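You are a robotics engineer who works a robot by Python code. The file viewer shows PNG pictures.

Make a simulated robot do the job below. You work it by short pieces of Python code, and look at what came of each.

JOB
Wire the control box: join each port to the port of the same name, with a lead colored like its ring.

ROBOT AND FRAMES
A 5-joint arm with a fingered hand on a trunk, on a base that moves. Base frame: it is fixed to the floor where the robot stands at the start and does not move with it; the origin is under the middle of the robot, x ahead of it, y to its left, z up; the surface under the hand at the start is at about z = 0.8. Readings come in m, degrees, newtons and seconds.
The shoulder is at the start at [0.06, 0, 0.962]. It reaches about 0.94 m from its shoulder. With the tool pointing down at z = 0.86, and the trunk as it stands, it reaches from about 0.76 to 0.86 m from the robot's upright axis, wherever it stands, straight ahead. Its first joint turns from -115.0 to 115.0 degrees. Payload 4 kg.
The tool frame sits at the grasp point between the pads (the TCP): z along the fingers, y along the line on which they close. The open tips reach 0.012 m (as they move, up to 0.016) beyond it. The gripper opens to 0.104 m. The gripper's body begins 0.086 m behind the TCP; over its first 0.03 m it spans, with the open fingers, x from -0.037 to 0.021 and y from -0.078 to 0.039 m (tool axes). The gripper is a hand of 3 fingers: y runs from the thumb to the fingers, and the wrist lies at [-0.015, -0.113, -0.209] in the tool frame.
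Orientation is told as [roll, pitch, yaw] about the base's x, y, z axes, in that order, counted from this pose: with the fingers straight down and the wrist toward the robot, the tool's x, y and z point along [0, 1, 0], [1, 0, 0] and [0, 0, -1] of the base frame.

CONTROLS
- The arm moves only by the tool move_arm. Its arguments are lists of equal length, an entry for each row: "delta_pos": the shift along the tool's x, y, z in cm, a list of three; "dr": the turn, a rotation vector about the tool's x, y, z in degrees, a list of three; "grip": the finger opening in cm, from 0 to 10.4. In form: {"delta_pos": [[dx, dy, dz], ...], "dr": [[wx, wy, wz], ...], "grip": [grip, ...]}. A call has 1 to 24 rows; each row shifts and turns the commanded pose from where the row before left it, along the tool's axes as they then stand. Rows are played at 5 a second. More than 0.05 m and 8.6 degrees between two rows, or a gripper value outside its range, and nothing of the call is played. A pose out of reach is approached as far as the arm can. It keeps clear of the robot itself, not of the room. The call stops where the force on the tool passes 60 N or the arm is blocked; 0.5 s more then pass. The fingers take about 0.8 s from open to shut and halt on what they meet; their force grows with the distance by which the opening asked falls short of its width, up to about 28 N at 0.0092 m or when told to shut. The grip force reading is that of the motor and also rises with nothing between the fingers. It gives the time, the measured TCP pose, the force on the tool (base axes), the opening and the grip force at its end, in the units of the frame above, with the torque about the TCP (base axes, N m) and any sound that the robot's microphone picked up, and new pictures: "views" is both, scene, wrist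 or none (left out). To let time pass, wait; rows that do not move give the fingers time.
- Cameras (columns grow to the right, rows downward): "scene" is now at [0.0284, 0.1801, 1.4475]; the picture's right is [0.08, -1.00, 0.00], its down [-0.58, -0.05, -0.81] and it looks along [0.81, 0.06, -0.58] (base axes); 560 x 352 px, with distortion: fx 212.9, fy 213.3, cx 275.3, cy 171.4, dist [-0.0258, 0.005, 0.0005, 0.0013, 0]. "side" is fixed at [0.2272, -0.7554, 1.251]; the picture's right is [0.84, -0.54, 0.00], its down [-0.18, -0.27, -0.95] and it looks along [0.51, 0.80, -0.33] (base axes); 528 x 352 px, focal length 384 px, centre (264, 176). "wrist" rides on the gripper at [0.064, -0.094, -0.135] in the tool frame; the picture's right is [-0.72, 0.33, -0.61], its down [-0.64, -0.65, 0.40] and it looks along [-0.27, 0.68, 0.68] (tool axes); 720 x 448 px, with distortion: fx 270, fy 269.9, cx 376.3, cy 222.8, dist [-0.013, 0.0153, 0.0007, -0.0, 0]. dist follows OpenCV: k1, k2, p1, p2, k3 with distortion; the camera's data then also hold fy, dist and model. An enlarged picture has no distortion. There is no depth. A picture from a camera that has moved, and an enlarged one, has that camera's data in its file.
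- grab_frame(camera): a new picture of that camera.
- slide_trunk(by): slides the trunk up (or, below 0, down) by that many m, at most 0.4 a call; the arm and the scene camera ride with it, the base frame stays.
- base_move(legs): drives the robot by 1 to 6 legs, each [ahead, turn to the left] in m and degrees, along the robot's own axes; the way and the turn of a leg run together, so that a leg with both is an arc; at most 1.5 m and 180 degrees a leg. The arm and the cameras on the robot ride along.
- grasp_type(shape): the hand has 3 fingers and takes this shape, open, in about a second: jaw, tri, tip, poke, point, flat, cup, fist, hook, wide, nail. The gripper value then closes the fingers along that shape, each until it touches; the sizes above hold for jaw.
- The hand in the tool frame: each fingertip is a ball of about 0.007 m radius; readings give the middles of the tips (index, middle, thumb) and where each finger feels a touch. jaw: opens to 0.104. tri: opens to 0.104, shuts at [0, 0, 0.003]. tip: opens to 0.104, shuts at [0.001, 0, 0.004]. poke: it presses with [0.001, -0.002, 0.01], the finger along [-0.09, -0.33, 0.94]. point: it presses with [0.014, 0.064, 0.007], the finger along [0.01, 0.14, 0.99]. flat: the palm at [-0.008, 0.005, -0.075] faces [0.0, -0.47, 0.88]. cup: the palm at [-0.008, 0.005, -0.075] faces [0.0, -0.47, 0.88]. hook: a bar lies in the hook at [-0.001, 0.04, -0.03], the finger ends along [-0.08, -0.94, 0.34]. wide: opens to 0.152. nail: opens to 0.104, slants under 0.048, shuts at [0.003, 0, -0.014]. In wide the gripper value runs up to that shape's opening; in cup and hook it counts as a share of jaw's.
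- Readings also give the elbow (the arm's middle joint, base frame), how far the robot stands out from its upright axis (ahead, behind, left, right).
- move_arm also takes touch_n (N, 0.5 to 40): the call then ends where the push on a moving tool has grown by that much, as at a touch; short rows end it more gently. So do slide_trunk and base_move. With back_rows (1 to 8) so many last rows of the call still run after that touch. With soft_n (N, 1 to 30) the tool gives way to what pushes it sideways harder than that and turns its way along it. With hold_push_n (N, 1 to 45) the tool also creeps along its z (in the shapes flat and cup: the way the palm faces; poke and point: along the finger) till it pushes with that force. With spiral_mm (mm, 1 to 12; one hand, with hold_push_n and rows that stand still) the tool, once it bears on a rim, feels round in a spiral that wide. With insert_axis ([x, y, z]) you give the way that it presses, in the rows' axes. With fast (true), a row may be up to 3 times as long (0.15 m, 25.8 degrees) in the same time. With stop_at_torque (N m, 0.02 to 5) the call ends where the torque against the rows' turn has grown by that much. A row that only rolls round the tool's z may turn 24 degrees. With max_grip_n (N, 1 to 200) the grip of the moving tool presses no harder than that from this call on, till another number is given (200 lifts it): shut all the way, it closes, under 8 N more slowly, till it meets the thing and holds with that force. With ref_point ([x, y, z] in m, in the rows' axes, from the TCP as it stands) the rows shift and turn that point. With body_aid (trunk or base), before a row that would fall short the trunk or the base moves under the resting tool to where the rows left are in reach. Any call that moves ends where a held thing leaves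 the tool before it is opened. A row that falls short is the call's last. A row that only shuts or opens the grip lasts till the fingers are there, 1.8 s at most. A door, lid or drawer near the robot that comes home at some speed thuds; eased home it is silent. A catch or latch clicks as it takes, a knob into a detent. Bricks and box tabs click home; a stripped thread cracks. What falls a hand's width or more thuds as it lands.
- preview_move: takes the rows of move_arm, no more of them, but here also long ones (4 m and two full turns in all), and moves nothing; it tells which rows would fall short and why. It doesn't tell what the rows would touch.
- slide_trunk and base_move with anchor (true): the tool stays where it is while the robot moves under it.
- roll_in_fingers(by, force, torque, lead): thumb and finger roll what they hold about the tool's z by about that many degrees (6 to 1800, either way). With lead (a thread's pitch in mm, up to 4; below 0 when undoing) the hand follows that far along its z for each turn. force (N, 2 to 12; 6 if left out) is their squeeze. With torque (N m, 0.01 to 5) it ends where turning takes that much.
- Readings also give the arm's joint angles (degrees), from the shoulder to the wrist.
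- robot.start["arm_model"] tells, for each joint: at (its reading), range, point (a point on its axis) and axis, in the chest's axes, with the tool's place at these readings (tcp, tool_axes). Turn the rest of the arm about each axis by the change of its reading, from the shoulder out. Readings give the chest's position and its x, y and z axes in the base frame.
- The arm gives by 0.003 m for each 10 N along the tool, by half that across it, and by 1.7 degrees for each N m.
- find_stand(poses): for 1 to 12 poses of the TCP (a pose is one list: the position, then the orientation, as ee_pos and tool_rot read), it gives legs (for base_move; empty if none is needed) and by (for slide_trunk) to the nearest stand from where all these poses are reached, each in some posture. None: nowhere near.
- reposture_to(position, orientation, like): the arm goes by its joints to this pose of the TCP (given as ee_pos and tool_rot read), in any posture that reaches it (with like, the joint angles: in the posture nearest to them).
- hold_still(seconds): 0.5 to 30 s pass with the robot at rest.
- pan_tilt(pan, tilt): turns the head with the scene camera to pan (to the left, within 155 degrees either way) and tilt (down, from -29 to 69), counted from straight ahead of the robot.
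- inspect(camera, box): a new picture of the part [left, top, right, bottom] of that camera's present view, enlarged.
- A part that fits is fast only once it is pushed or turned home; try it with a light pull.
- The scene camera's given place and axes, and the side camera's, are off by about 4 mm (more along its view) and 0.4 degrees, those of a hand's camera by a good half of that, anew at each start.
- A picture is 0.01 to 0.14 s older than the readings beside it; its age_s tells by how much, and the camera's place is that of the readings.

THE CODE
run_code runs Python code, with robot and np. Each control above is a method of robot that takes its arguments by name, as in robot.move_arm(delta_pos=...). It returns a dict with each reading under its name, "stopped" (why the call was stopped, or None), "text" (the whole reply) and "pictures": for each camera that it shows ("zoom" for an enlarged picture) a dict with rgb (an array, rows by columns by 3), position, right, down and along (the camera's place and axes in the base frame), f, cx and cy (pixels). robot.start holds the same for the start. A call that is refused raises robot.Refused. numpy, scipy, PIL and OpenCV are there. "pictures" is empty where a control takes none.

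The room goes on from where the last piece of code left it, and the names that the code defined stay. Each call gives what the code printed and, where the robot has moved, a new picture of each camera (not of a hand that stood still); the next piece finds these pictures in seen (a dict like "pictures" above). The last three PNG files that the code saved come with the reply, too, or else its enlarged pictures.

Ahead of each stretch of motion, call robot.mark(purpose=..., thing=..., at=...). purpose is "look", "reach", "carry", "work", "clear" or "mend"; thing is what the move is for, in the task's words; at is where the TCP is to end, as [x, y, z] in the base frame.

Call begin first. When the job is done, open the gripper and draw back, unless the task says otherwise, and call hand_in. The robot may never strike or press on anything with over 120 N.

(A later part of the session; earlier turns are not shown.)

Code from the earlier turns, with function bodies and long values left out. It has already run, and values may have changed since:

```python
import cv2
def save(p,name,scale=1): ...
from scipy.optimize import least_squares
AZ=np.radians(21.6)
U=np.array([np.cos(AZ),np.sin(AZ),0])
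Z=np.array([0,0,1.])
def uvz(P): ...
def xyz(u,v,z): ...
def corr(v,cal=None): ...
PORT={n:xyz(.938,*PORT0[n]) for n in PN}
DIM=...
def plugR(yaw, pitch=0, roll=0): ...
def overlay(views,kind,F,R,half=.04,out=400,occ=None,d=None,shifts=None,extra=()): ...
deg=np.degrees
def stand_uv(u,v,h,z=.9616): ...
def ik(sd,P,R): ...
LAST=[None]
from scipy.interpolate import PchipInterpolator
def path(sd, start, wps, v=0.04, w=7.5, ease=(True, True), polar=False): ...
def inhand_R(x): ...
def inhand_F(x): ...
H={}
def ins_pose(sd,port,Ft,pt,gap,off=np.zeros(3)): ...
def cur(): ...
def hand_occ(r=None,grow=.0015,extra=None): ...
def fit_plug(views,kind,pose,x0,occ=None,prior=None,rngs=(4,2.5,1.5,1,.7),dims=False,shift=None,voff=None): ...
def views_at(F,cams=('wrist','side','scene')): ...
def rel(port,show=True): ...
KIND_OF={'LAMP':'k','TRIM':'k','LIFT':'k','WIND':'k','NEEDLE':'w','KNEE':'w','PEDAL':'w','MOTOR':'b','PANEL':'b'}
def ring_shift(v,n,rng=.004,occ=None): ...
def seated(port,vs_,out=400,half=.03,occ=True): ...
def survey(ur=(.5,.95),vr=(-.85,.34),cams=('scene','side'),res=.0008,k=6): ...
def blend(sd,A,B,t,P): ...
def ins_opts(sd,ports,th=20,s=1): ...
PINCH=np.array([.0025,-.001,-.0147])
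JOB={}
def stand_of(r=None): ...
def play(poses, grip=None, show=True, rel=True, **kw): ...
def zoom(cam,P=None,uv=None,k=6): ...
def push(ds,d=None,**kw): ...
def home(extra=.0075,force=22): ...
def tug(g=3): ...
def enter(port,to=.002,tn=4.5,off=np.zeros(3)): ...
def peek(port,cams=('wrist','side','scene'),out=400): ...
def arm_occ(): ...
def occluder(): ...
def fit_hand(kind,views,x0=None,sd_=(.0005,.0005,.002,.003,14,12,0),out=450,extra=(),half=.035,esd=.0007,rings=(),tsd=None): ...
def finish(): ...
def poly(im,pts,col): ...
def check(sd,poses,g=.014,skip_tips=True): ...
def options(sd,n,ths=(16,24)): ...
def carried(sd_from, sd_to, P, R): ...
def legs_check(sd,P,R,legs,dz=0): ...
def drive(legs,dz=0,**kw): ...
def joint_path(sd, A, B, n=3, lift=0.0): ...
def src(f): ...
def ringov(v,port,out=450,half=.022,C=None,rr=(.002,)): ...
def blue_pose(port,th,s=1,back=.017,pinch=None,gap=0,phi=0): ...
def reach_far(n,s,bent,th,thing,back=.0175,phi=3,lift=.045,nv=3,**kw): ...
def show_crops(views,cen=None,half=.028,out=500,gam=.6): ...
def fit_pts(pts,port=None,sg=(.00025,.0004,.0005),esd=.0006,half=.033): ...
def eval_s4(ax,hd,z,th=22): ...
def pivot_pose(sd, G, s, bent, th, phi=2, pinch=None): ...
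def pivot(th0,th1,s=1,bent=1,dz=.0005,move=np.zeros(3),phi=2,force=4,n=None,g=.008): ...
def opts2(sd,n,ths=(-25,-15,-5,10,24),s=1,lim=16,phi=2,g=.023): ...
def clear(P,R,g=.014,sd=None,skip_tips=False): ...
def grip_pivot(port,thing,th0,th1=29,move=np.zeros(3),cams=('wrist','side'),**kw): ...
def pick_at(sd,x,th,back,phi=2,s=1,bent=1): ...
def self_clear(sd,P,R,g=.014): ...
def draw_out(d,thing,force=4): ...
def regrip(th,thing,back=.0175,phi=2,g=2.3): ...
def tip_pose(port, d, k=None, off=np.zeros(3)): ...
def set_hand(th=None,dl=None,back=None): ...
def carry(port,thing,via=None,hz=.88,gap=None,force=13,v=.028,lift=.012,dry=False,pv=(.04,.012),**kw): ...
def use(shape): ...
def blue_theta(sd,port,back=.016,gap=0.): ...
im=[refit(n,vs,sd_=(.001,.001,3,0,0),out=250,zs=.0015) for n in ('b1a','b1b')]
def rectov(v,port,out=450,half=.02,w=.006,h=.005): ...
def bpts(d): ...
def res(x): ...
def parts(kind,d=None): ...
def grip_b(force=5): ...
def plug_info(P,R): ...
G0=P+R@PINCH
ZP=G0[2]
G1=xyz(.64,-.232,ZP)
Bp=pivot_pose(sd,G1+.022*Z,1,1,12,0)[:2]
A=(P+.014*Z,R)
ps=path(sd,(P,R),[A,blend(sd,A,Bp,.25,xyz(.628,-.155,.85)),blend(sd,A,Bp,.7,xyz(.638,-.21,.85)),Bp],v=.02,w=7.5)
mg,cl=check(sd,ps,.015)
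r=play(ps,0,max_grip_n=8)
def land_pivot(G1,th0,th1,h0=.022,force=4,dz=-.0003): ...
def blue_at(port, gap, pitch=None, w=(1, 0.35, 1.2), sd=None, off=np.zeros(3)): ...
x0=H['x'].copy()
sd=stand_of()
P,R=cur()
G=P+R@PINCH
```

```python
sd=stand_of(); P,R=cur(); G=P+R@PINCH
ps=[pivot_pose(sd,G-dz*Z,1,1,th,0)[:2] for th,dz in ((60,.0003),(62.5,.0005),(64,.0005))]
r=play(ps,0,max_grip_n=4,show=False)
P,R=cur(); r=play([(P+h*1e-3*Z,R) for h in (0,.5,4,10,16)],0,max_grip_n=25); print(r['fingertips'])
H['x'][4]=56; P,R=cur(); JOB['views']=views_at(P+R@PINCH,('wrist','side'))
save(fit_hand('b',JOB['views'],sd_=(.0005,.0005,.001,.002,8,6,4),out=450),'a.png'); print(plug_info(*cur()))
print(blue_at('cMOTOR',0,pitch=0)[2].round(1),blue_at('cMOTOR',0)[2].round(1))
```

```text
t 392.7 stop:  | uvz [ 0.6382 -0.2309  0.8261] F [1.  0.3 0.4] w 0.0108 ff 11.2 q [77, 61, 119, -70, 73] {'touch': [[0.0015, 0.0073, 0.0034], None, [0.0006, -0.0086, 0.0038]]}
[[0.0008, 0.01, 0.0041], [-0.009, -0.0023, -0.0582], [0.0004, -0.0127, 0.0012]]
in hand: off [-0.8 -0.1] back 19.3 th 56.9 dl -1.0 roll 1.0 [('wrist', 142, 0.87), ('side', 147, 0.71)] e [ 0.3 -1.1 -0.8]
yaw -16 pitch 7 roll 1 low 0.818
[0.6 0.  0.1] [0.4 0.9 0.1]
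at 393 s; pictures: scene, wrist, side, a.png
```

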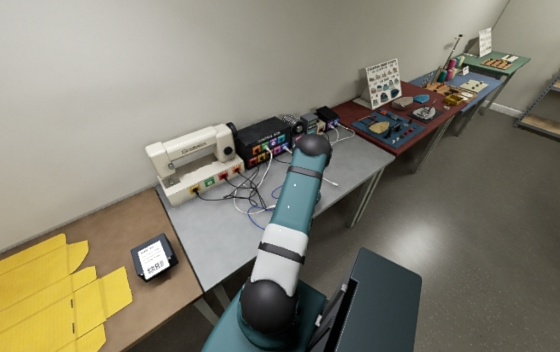

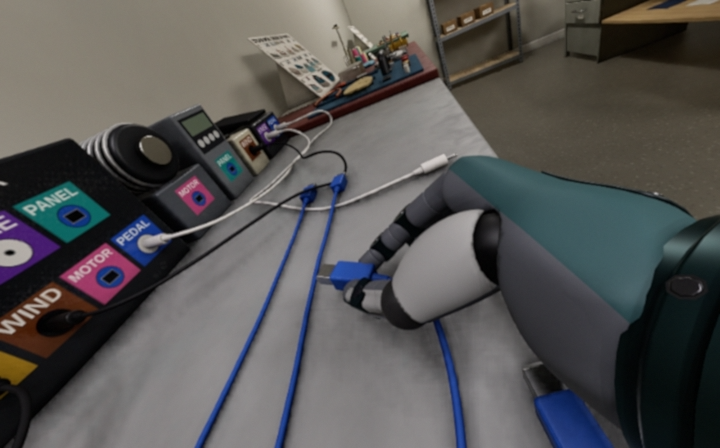

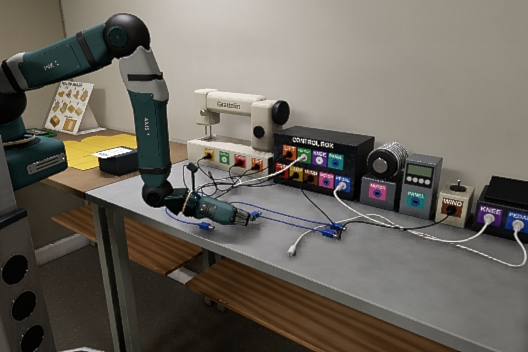

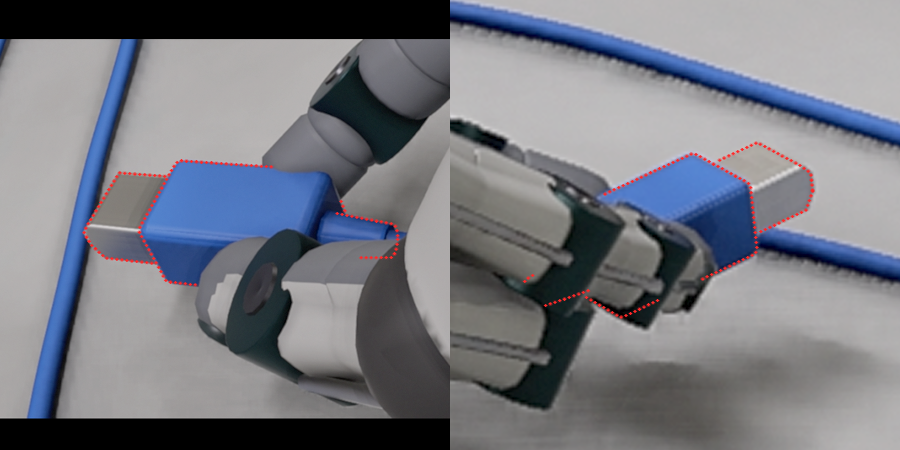

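```python
BW={'pitch':0}
def at_gap(port,g,sd=None):
    if H['kind']=='b': return blue_at(port,g,pitch=BW['pitch'],sd=sd)[:2]
    return ins_pose(sd or stand_of(LAST[0]),port,H['F'],H['B'][:,0],g,-H['e'])
set_hand(55)
via=[(xyz(.70,-.25,.862),.3),(xyz(.80,-.288,.875),.8)]
save(carry('cMOTOR','blue lead to the control box MOTOR port',via=via,gap=.023,pv=(.03,.014),lift=0,force=25,v=.025,sd_=(.0005,.0005,.001,.002,8,6,4),out=450),'a.png')
print(blue_at('cMOTOR',0,pitch=0)[2].round(1),blue_at('cMOTOR',0)[2].round(1))
```

```text
seated: margin 49 (0.0175, 'cWIND', 'thumb3')
rows 14 margin 28 clear (0.0228, 'cWIND', 'thumb3') at row 13 body 0.168 end q [ 64.  71.  70. -24.  66.]
t 395.9 stop:  | uvz [ 0.8922 -0.2979  0.8473] F [-1.   0.5 -0.7] w 0.0101 ff 10.9 q [64, 71, 70, -24, 66] {'touch': [[0.0011, 0.0077, 0.004], None, [0.0011, -0.008, 0.0028]]}
ring off by mm [0.7 1. ] quality 0.98; in hand: off [0.3 1.7] back 17.5 th 56.2 dl -1.7 roll 0.4 [('wrist', 164, 0.7), ('side', 12, 0.0)] e [ 0.5 -0.4  0.8]
tip-port uvz mm [-11.   -0.    1.6] face gap 24.0 yaw 0.9 pitch -1.3 roll -0.7
[1.3 0.  0.3] [0.7 1.8 0.2]
at 396 s; pictures: scene, wrist, side, a.png
```

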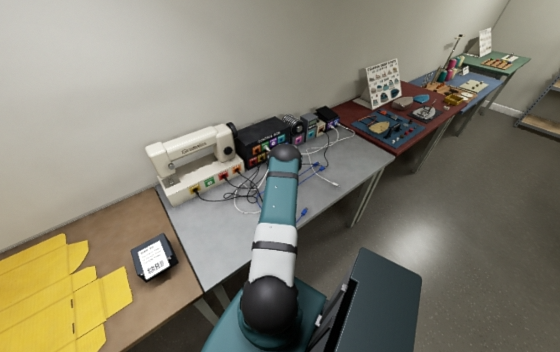

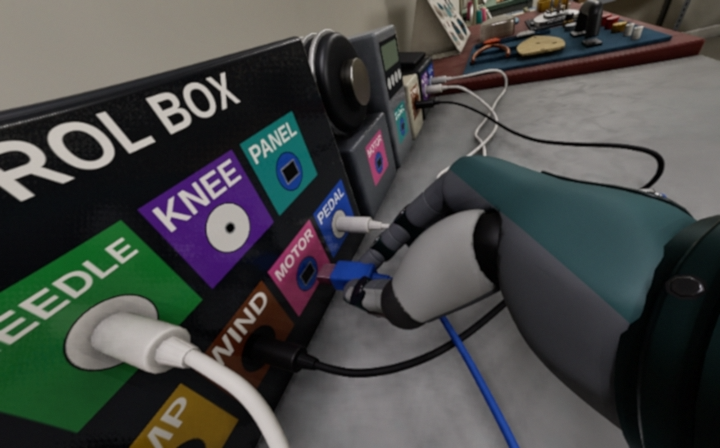

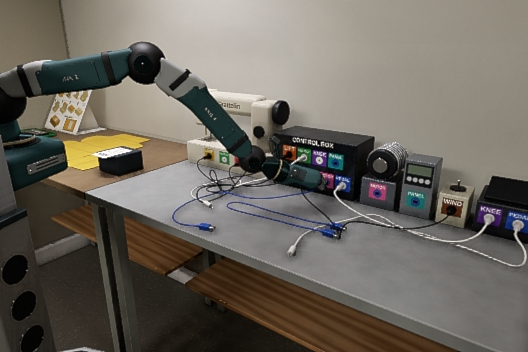

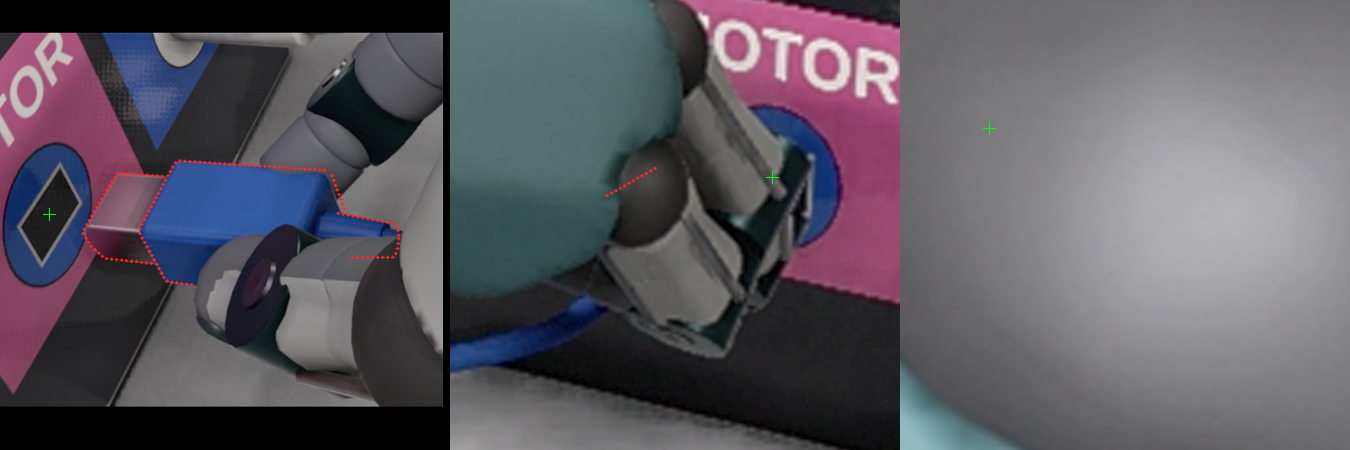

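```python
TY=[-.0004,-.001,-.00095,-.00065,-.00015]
def fit_blue(port,views=None,y0=None,show=True,half=.028):
    P,R=cur(); oc=occluder(); t=LAST[0].get('touch')
    if views is None:
        views=[corr(zoom('wrist',P+R@(H['F']+.002*H['B'][:,0]),k=5))]; JOB['views']=views
        if t and t[0] and t[2]: TY.append((t[0][1]+t[2][1])/2)
    y0=np.mean(TY[-6:]) if y0 is None else y0; v=views[0]; x0=H['x'].copy(); ft=np.array(LAST[0]['fingertips']); mid=np.array([.001,y0,.0032])
    pose=lambda x:(P+R@inhand_F(x),R@inhand_R(x))
    def prior(x): d=(x[:3]-mid)@inhand_R(x); return np.r_[d[0]/1e-4,d[1]/.00008,d[2]/.003,x[6]/8,x[5]/8]
    x0[:3]+=(y0-x0[1])*(lambda r:r/r[1])(x0[:3]-R.T@(v.c-P)); d=(x0[:3]-mid)@inhand_R(x0); x0[:3]-=d[0]*inhand_R(x0)[:,0]; x0[3]+=d[0]
    x,q=fit_plug([v],'b',pose,x0,occ=oc,prior=prior,rngs=(1.5,1,.7,.5,.4))
    H['x']=x[:7]; set_hand(); d=(x[:3]-mid)@H['B']
    print('y0 %.2f'%(y0*1e3),'off',(d*1e3).round(1)[1:],'back %.1f th %.1f dl %.1f roll %.1f'%(x[3]*1e3,*x[4:7]),q)
    o=ring_shift(v,port,occ=hand_occ()) if port else None
    if o is not None and o[2]>.75:
        ray=PORT[port]-v.c; L=np.linalg.norm(ray); dd=v.R@np.r_[((v.proj(PORT[port])+o[0])-[v.cx,v.cy])/v.f,1]; H['e']=PORT[port]-(v.c+dd/np.linalg.norm(dd)*L); print('ring',o[1].round(1),'q %.2f'%o[2],'e',(uvz(H['e'])*1e3).round(1))
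    if port: rel(port)
    F,B=pose(x); im=overlay([v],'b',F+.0,B,out=700,occ=oc,half=half,extra=[PORT[port]-H['e']] if port else [])
    return im
print(H['x']); save(fit_blue('cMOTOR',JOB['views'],half=.04),'a.png')
v=JOB['views'][0]
for n in ('cMOTOR','cPANEL','cKNEE'):
    w=corr(zoom('wrist',PORT[n],k=5)); o=ring_shift(w,n,occ=hand_occ()); print(n,None if o is None else (o[1].round(2),o[2]))
```

```text
[ 0.0021 -0.0019  0.002   0.0175 56.1632 -1.7099  0.364 ]
y0 -0.63 off [0. 0.] back 18.4 th 55.8 dl -2.1 roll 1.0 [('wrist', 148, 0.76)]
ring [0.7 1. ] q 0.98 e [ 0.6 -0.4  0.9]
tip-port uvz mm [-9.7 -1.2  0.3] face gap 22.7 yaw 1.3 pitch -0.9 roll -0.1
cMOTOR (array([0.7 , 0.95]), 0.9791666666666666)
cPANEL (array([0.7 , 0.85]), 1.0)
cKNEE (array([0.7, 1. ]), 1.0)
at 396 s; pictures: a.png
```

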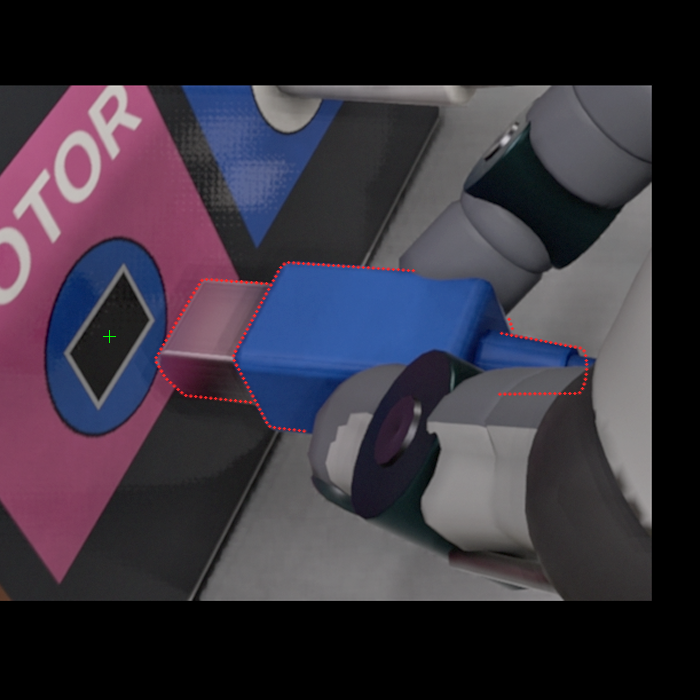

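```python
im=fit_blue('cMOTOR'); save(im,'a.png'); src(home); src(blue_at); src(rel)
```

```text
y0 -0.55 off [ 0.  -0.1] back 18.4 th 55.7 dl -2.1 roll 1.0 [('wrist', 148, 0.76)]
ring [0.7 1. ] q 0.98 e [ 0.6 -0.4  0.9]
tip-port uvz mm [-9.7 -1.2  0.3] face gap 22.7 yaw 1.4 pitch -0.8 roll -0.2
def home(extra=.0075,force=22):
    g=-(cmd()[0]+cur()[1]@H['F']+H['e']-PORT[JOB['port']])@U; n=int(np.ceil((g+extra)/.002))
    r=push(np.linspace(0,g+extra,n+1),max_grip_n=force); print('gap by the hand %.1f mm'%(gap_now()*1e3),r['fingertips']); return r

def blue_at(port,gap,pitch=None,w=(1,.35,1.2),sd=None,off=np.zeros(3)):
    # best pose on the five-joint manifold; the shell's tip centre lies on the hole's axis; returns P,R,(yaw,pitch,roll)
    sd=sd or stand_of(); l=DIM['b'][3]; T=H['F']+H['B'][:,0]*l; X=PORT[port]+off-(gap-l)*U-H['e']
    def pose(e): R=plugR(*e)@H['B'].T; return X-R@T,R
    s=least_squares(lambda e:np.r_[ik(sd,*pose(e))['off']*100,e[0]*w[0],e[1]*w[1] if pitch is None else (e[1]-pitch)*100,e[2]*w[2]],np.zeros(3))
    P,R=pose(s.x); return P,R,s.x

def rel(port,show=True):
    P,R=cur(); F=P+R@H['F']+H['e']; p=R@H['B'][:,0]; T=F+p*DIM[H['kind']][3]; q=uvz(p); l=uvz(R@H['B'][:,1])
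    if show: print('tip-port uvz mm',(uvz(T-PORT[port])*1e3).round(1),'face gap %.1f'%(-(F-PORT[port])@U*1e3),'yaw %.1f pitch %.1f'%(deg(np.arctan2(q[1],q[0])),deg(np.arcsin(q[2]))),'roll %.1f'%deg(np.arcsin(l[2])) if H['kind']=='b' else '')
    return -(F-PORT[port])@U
at 396 s; pictures: a.png
```

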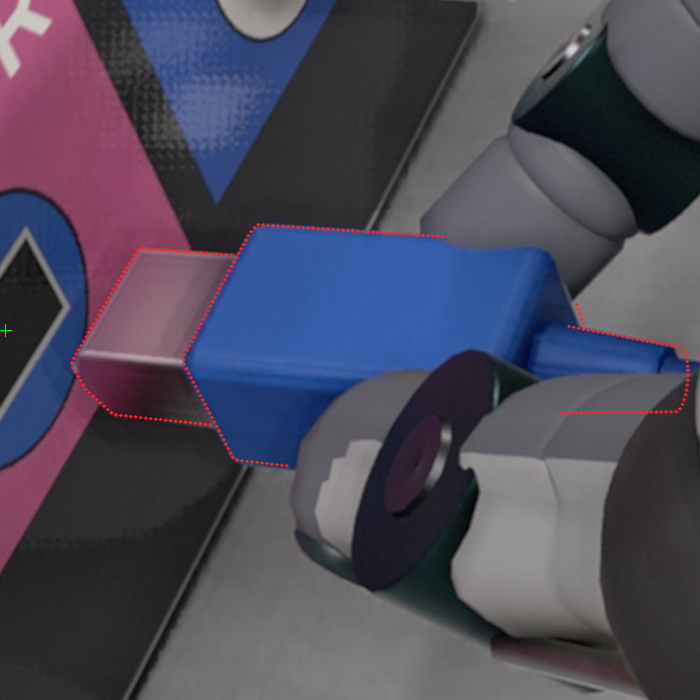

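```python
r=enter('cMOTOR'); print(r['stopped'],r['force'],r.get('heard'))
im=fit_blue('cMOTOR'); save(im,'a.png')
```

```text
t 398.3 stop: stopped in row 10: the force on the tool changed by as much as was ask | uvz [ 0.9063 -0.2955  0.8464] F [ 0.9 -0.6 -0.1] w 0.0086 ff 24.8 q [64, 72, 67, -23, 68] {'touch': [[0.001, 0.0082, 0.0033], None, [0.0012, -0.0086, 0.0034]]}
gap by the hand 8.6 mm [[0.0008, 0.0091, 0.0026], [-0.0081, -0.0022, -0.0586], [0.0016, -0.0114, 0.0015]]
stopped in row 10: the force on the tool changed by as much as was asked; the commanded pose now lies on the row's line, as far along as the tool got [1.0, -0.2, -0.1] None
y0 -0.52 off [ 0.  -0.2] back 17.8 th 49.4 dl -6.4 roll 0.3 [('wrist', 138, 0.64)]
tip-port uvz mm [3.4 3.6 3.2] face gap 9.4 yaw 5.9 pitch 6.5 roll -0.9
at 398 s; pictures: scene, wrist, side, a.png
```

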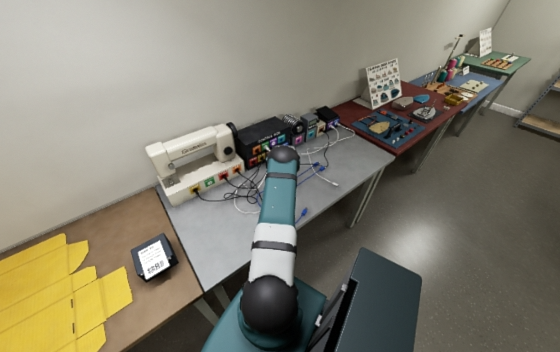

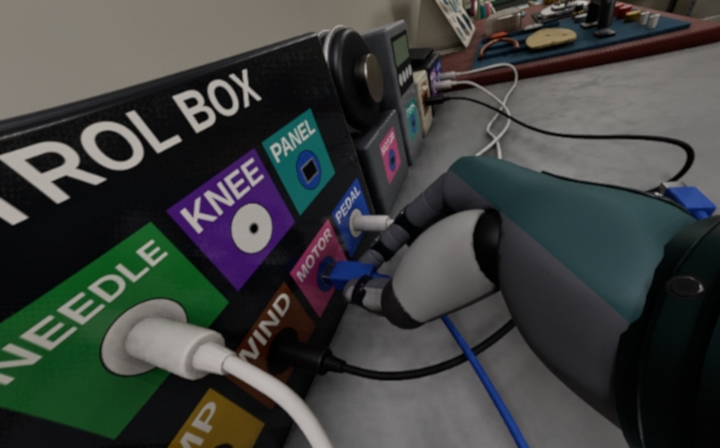

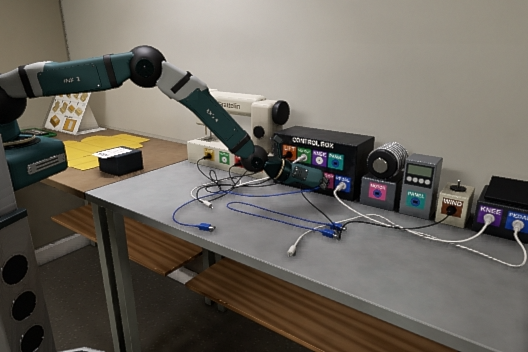

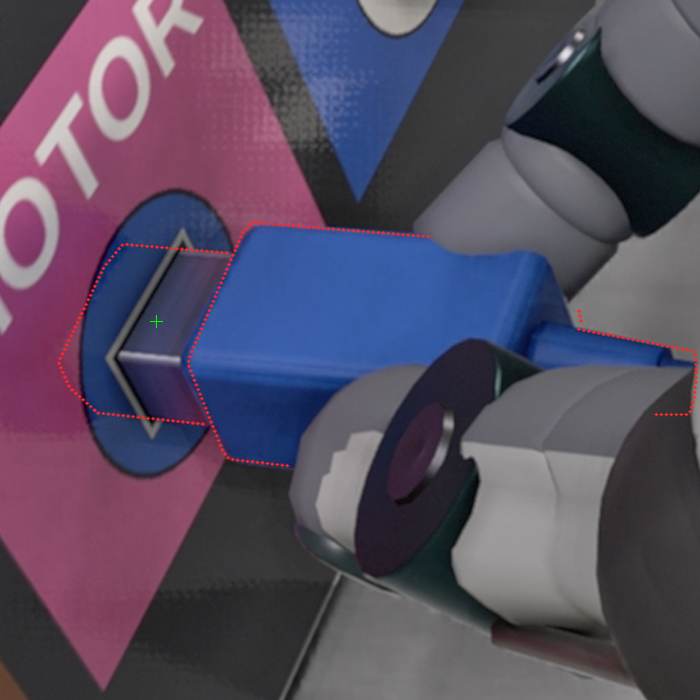

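```python
H['x'][3:7]=[.0184,55.7,-2.1,1.0]; set_hand(); rel('cMOTOR'); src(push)
r=home(force=25); print(r.get('heard'),r['force'])
im=peek('cMOTOR',cams=('wrist',),out=700); save(im,'a.png')
```

```text
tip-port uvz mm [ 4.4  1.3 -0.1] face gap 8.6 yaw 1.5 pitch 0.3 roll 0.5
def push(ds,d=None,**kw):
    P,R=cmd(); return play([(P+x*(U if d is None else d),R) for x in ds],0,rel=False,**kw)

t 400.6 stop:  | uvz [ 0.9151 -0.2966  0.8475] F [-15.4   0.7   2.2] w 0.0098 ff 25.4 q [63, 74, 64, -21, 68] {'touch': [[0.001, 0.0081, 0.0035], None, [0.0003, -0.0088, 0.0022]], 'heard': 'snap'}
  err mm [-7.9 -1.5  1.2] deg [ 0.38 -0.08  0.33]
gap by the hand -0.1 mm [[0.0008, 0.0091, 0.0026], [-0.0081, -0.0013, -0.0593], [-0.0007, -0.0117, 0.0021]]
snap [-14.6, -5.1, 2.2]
at 401 s; pictures: scene, wrist, side, a.png
```

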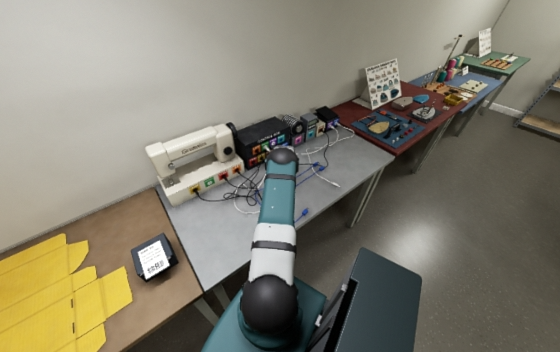

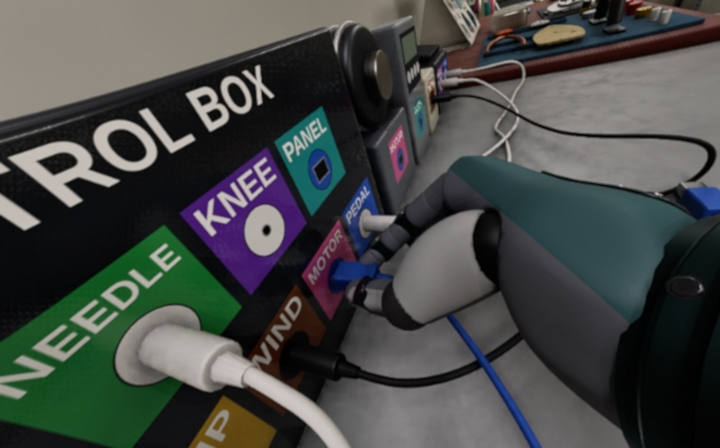

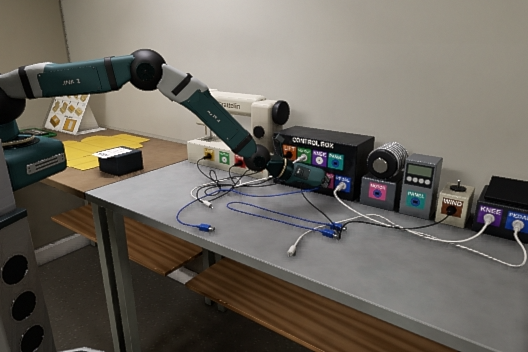

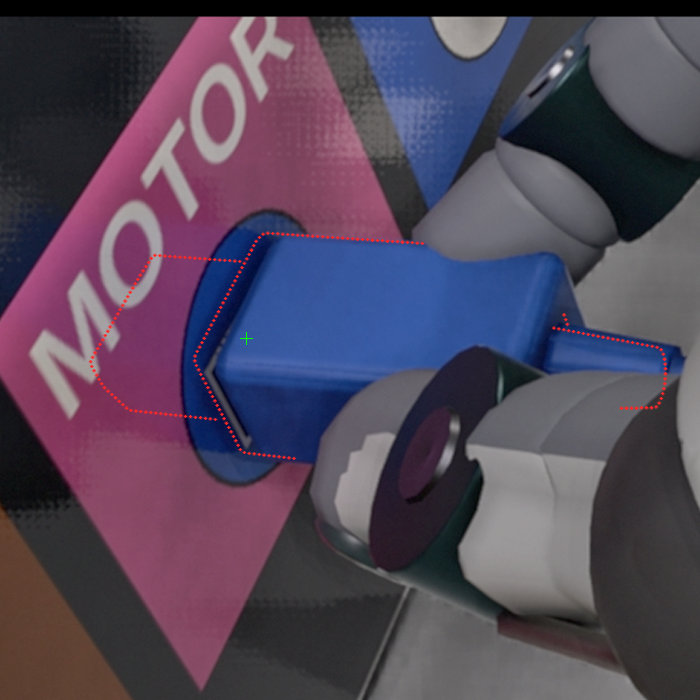

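```python
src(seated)
v=corr(zoom('wrist',PORT['cMOTOR']-.005*U,k=6))
P,R=cur(); oc=hand_occ(grow=.0005)
ims=[overlay([v],'b',PORT['cMOTOR']-H['e']-g*U,plugR(0,0,0),out=600,occ=oc,half=.02,extra=[PORT['cMOTOR']-H['e']]) for g in (0,.002)]
save(np.hstack(ims),'a.png')
```

```text
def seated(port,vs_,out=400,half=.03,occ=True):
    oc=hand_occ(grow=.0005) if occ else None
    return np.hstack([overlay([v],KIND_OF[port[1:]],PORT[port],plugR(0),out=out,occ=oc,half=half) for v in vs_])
at 401 s; pictures: a.png
```

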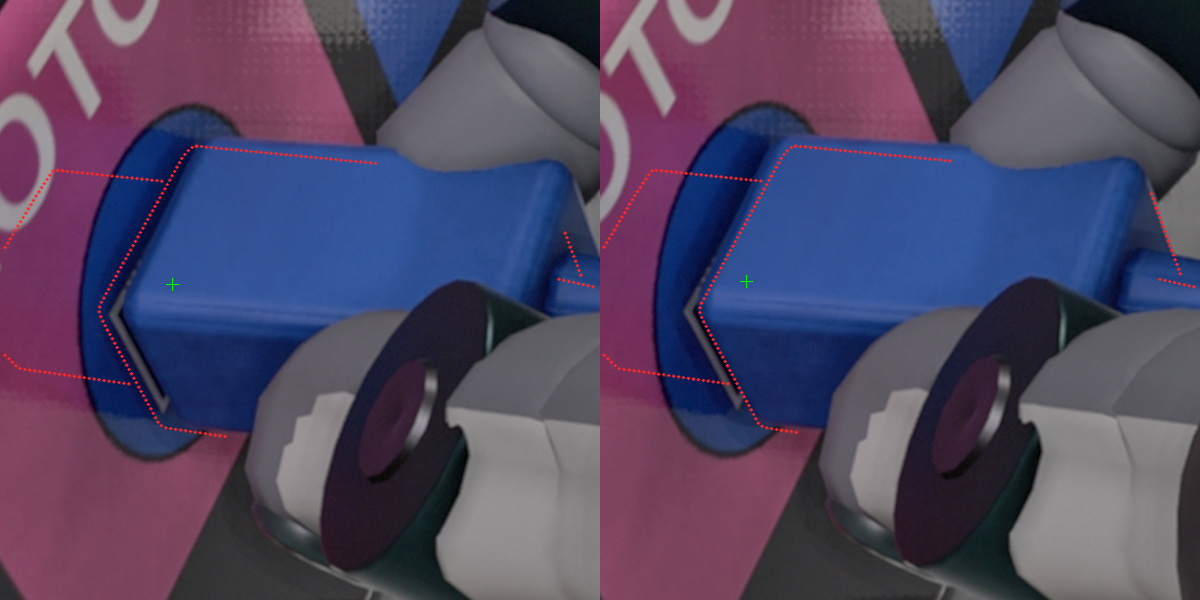

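```python
oc=hand_occ(grow=.0005); ims=[]
for p in ('cNEEDLE','cWIND','cPEDAL'):
    v=corr(zoom('wrist',PORT[p]-.008*U,k=5))
    ims.append(overlay([v],KIND_OF[p[1:]],PORT[p]-H['e'],plugR(0),out=450,occ=oc,half=.02,extra=[PORT[p]-H['e']]))
save(np.hstack(ims),'a.png')
```

```text
at 401 s; pictures: a.png
```

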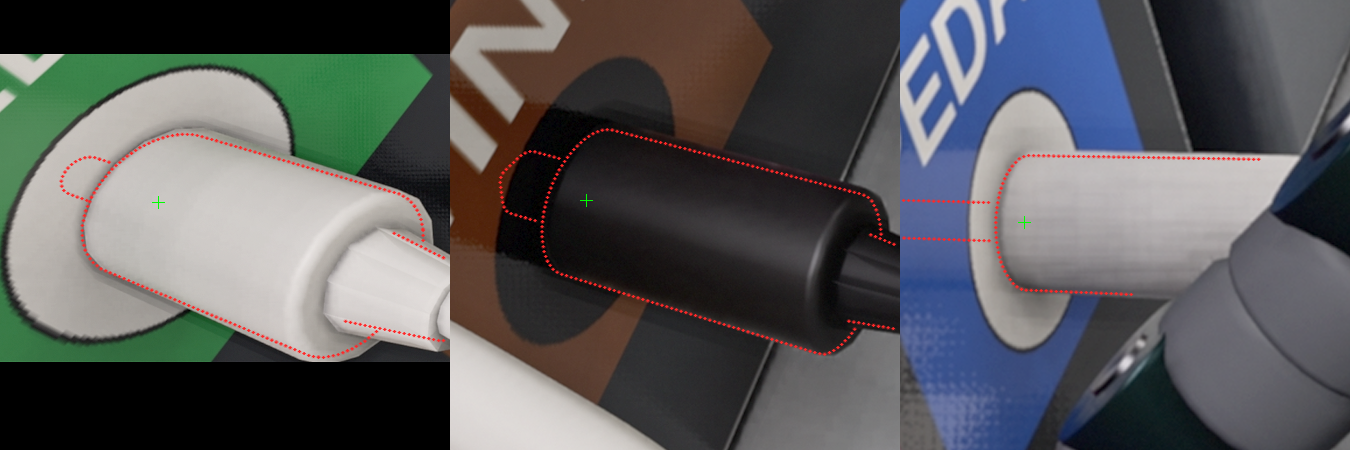

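```python
robot.mark(purpose='work',thing='press the blue plug fully home in the control box MOTOR port',at=(cur()[0]+.002*U).round(3).tolist())
r=push([.0015,.003,.004],max_grip_n=28); print(r['fingertips'],r.get('heard'))
v=corr(zoom('wrist',PORT['cMOTOR']-.005*U,k=6))
P,R=cur(); oc=hand_occ(grow=.0005)
ims=[overlay([v],'b',PORT['cMOTOR']-H['e']-g*U,plugR(0,0,0),out=600,occ=oc,half=.02,extra=[PORT['cMOTOR']-H['e']]) for g in (0,.002)]
save(np.hstack(ims),'a.png')
```

```text
t 401.7 stop:  | uvz [ 0.9164 -0.2966  0.8478] F [-20.5   3.2   3.3] w 0.0089 ff 28.6 q [63, 74, 63, -20, 68] {'touch': [[0.0013, 0.0078, 0.0028], None, [-0.0015, -0.0083, 0.0015]]}
  err mm [-10.4  -0.9   1.5] deg [ 0.48 -0.    0.31]
[[0.0008, 0.0091, 0.0026], [-0.0081, -0.0013, -0.0593], [-0.0007, -0.0117, 0.0021]] None
at 402 s; pictures: scene, wrist, side, a.png
```

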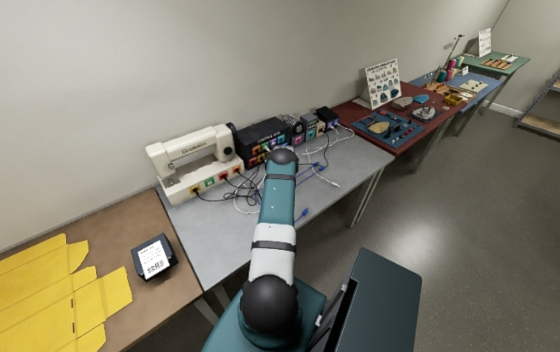

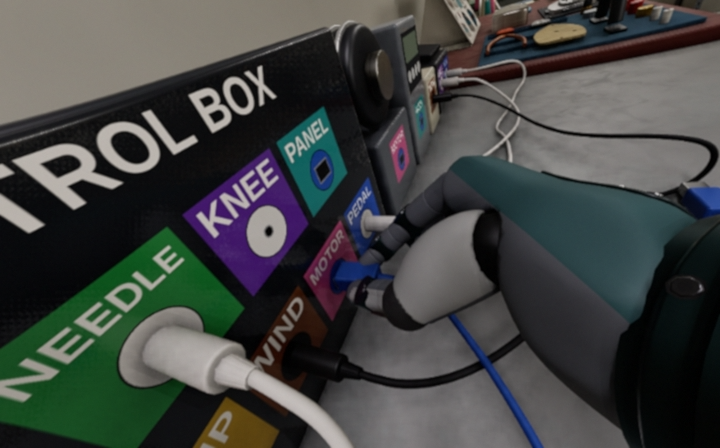

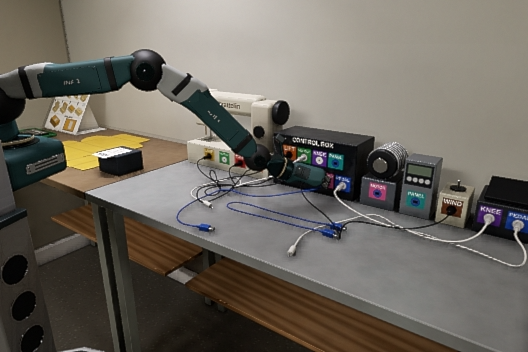

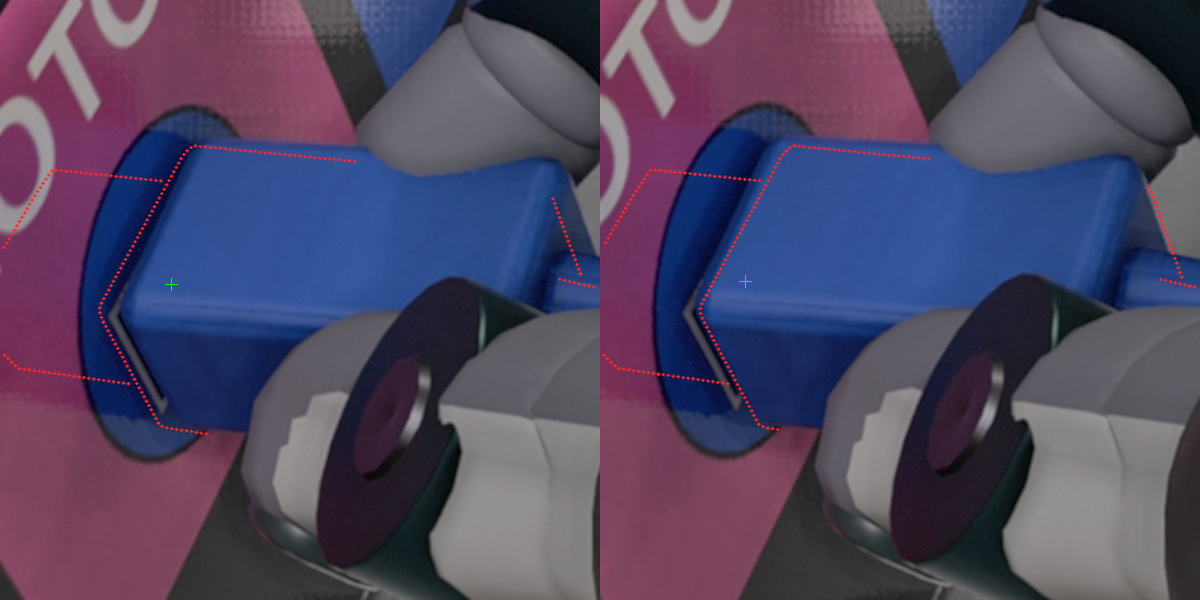

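```python
im=tug()
v=corr(zoom('wrist',PORT['cMOTOR']-.005*U,k=6))
P,R=cur(); oc=hand_occ(grow=.0005)
ims=[overlay([v],'b',PORT['cMOTOR']-H['e']-g*U,plugR(0,0,0),out=600,occ=oc,half=.02,extra=[PORT['cMOTOR']-H['e']]) for g in (0,.002)]
save(np.hstack(ims),'a.png')
```

```text
pull 2.2 N ff 3.1 None None moved 3.1
at 403 s; pictures: scene, wrist, side, a.png
```

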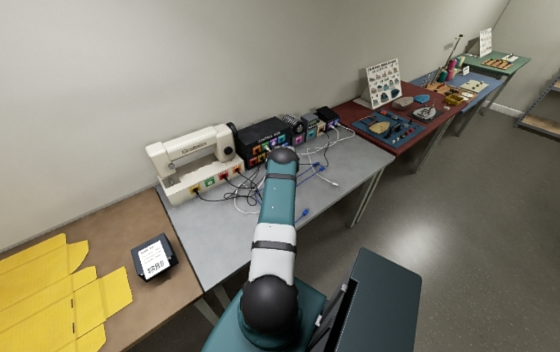

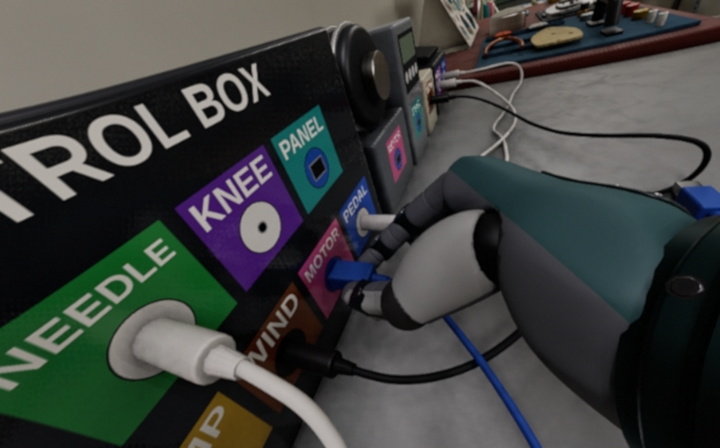

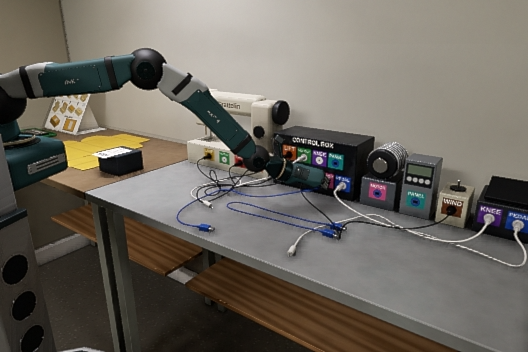

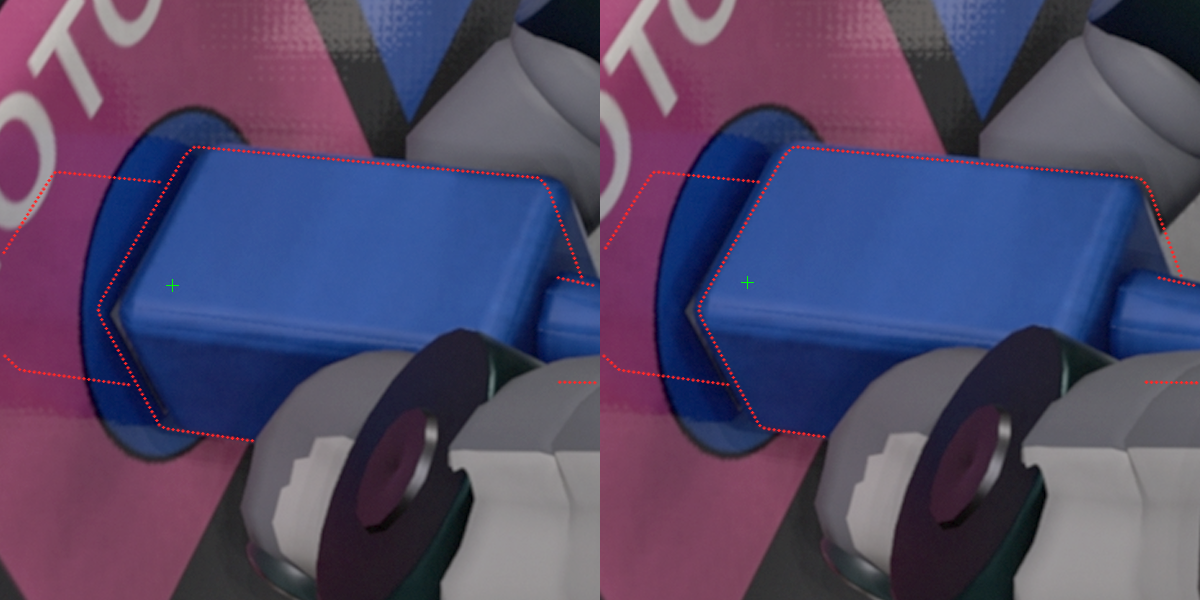

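```python
vs,ts=survey(ur=(.5,.95),vr=(-.65,.3),res=.0008)
save(np.vstack(ts),'a.png')
```

```text
at 403 s; pictures: a.png
```

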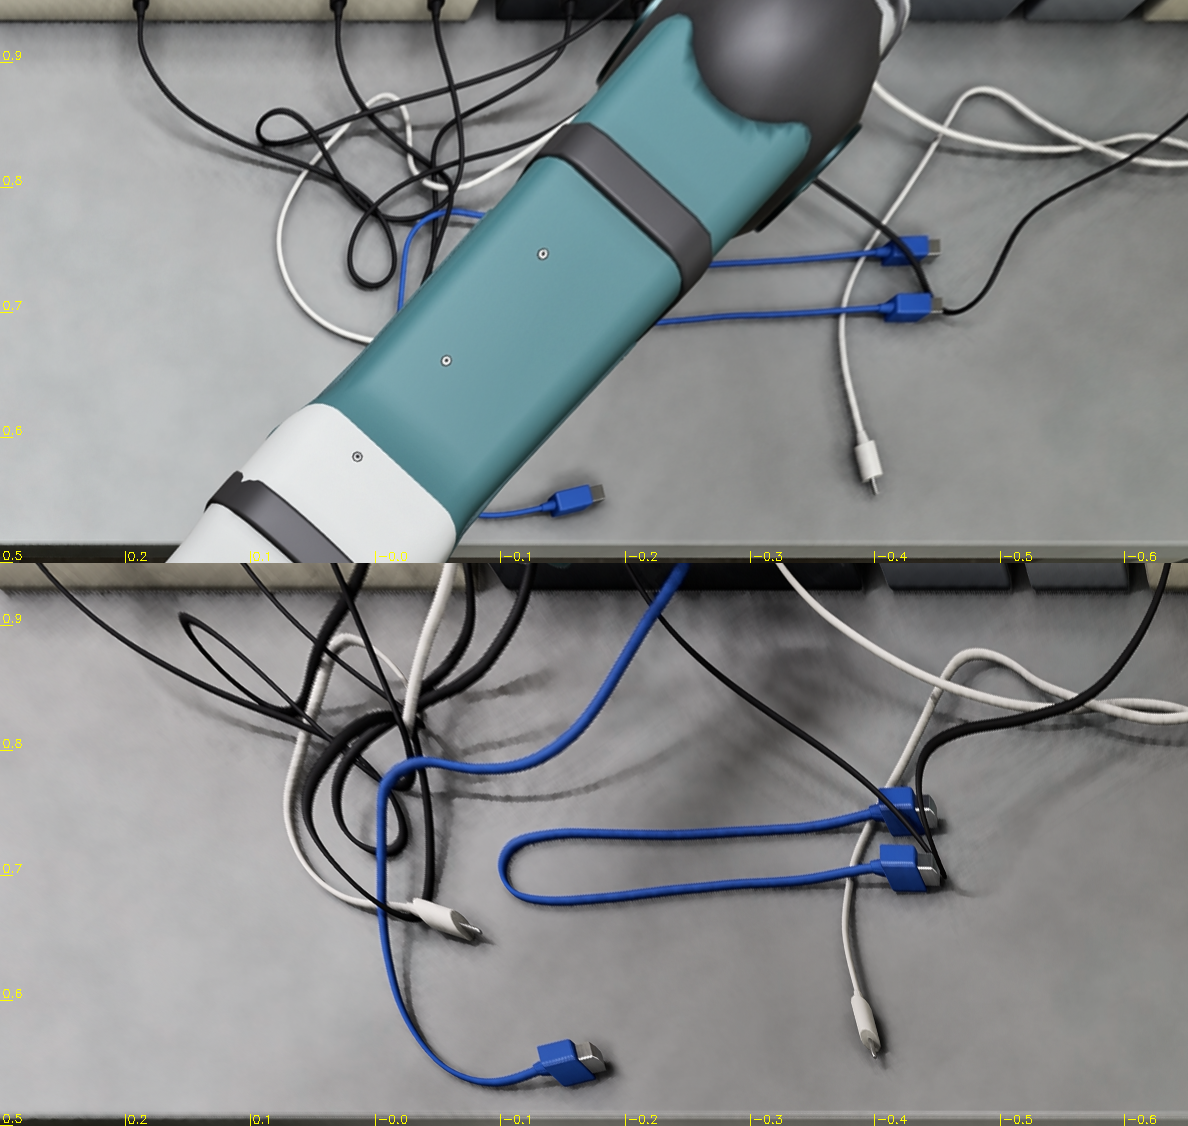

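```python
sd=stand_of(); print(uvz(sd.S), sd.hd-deg(AZ))
use('nail')
for nm,s_ in (('LL',sd),('L',stand_uv(.31,-.0,20,1.13)),('L2',stand_uv(.40,-.17,0,1.13))):
    print(nm,uvz(s_.S).round(3)); ins_opts(s_,['dNEEDLE','cKNEE'],th=22)
    for n in ('w1a','w2b'): opts2(s_,n,ths=(-25,-15,-5,5,15,24,30))
use('tip')
for nm,s_ in (('LL',sd),('L',stand_uv(.31,-.0,20,1.13)),('L2',stand_uv(.40,-.17,0,1.13))):
    print(nm)
    for p in ('cPANEL','dMOTOR','dPANEL'):
        o=blue_theta(s_,p); print('  ',p,None if o is None else (round(o[0]),round(ik(s_,*o[1:])['mg']),clear(*o[1:],.015,s_,True)))
    for n in ('b1a','b2a','b2b'): opts2(s_,n,ths=(-55,-45,-35,-25,-15,-5,5,15,24,30),lim=8,phi=0)
```

```text
[0.2908 0.2261 1.1293] 20.590397840537026
LL [0.291 0.226 1.129]
  dNEEDLE s+1 mg61 D0.557 q[33, 54, 86, 22, 91] roll35 (0.0098, 'dTRIM', 'index7')
  cKNEE s+1 mg-12 D0.710 q[61, 85, 12, 60, 61] roll24 (0.0103, 'cbox', 'index4')
  w1a s+1 bent-1 [th-15 dl8 mg17 body0.20 cl0.010] [th-5 dl-3 mg1 body0.20 cl0.011]
  w2b s+1 bent-1 [th5 dl10 mg-101 body0.26 cl0.012] [th15 dl-2 mg-116 body0.26 cl0.011] [th24 dl-11 mg-135 body0.26 cl0.009]
L [0.366 0.021 1.13 ]
  dNEEDLE s+1 mg40 D0.475 q[12, 45, 107, 11, 112] roll42 (0.0069, 'dTRIM', 'index7')
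  cKNEE s+1 mg56 D0.538 q[50, 44, 91, 24, 72] roll28 (0.0103, 'cbox', 'index4')
  w1a s+1 bent-1 [th5 dl10 mg1 body0.14 cl0.012] [th15 dl-2 mg17 body0.15 cl0.011] [th24 dl-11 mg30 body0.16 cl0.009] [th30 dl-16 mg37 body0.17 cl0.006]
  w2b s+1 bent-1 [th5 dl14 mg1 body0.22 cl0.012] [th15 dl1 mg17 body0.23 cl0.011] [th24 dl-8 mg30 body0.24 cl0.009] [th30 dl-13 mg25 body0.24 cl0.006]
L2 [ 0.46 -0.17  1.13]
  dNEEDLE s+1 mg33 D0.443 q[-32, 43, 114, 3, 137] roll50 (0.0018, 'dTRIM', 'index8')
  cKNEE s+1 mg21 D0.384 q[16, 27, 126, 9, 87] roll34 (0.0103, 'cbox', 'index4')
  w2b s+1 bent-1 [th15 dl6 mg17 body0.08 cl0.011] [th24 dl-3 mg28 body0.10 cl0.009] [th30 dl-8 mg31 body0.10 cl0.006]
LL
   cPANEL (52, 48, (0.015, 'cbox', 'thumb2'))
   dMOTOR (40, -60, (0.0125, 'motor', 'index3'))
   dPANEL (34, -149, (0.0111, 'panel', 'index3'))
  b1a s+1 bent-1 [th-45 dl8 mg10 body0.24 cl0.006] [th-35 dl3 mg20 body0.24 cl0.008] [th-25 dl-5 mg29 body0.23 cl0.009]
L
   cPANEL None
   dMOTOR (52, 48, (0.0149, 'motor', 'thumb2'))
   dPANEL (41, 43, (0.0127, 'panel', 'index3'))
  b1a s+1 bent-1 [th-15 dl1 mg16 body0.09 cl0.010]
  b2b s+1 bent-1 [th-55 dl-5 mg-107 body0.24 cl0.004]
L2
   cPANEL None
   dMOTOR None
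   dPANEL (51, 31, (0.0148, 'panel', 'thumb2'))
  b2a s+1 bent-1 [th-55 dl-3 mg20 body0.20 cl0.004] [th-45 dl-7 mg29 body0.20 cl0.006]
  b2b s+1 bent-1 [th-55 dl2 mg14 body0.21 cl0.004] [th-45 dl-2 mg24 body0.21 cl0.006] [th-35 dl-7 mg32 body0.20 cl0.008]
at 403 s; pictures: none, as the robot has not moved
```

```python
a=zoom('side',xyz(.74,-.02,.82),k=4); 
z1=robot.inspect(camera='side',box=[165,160,285,240])['pictures']['zoom']['rgb']
z2=robot.inspect(camera='scene',box=[200,155,300,230])['pictures']['zoom']['rgb']
print(z1.shape,z2.shape)
save(cv2.resize(z1,None,fx=2,fy=2,interpolation=cv2.INTER_CUBIC),'a.png'); save(cv2.resize(z2,None,fx=2,fy=2,interpolation=cv2.INTER_CUBIC),'b.png')
```

```text
(352, 528, 3) (350, 560, 3)
at 403 s; pictures: a.png, b.png
```

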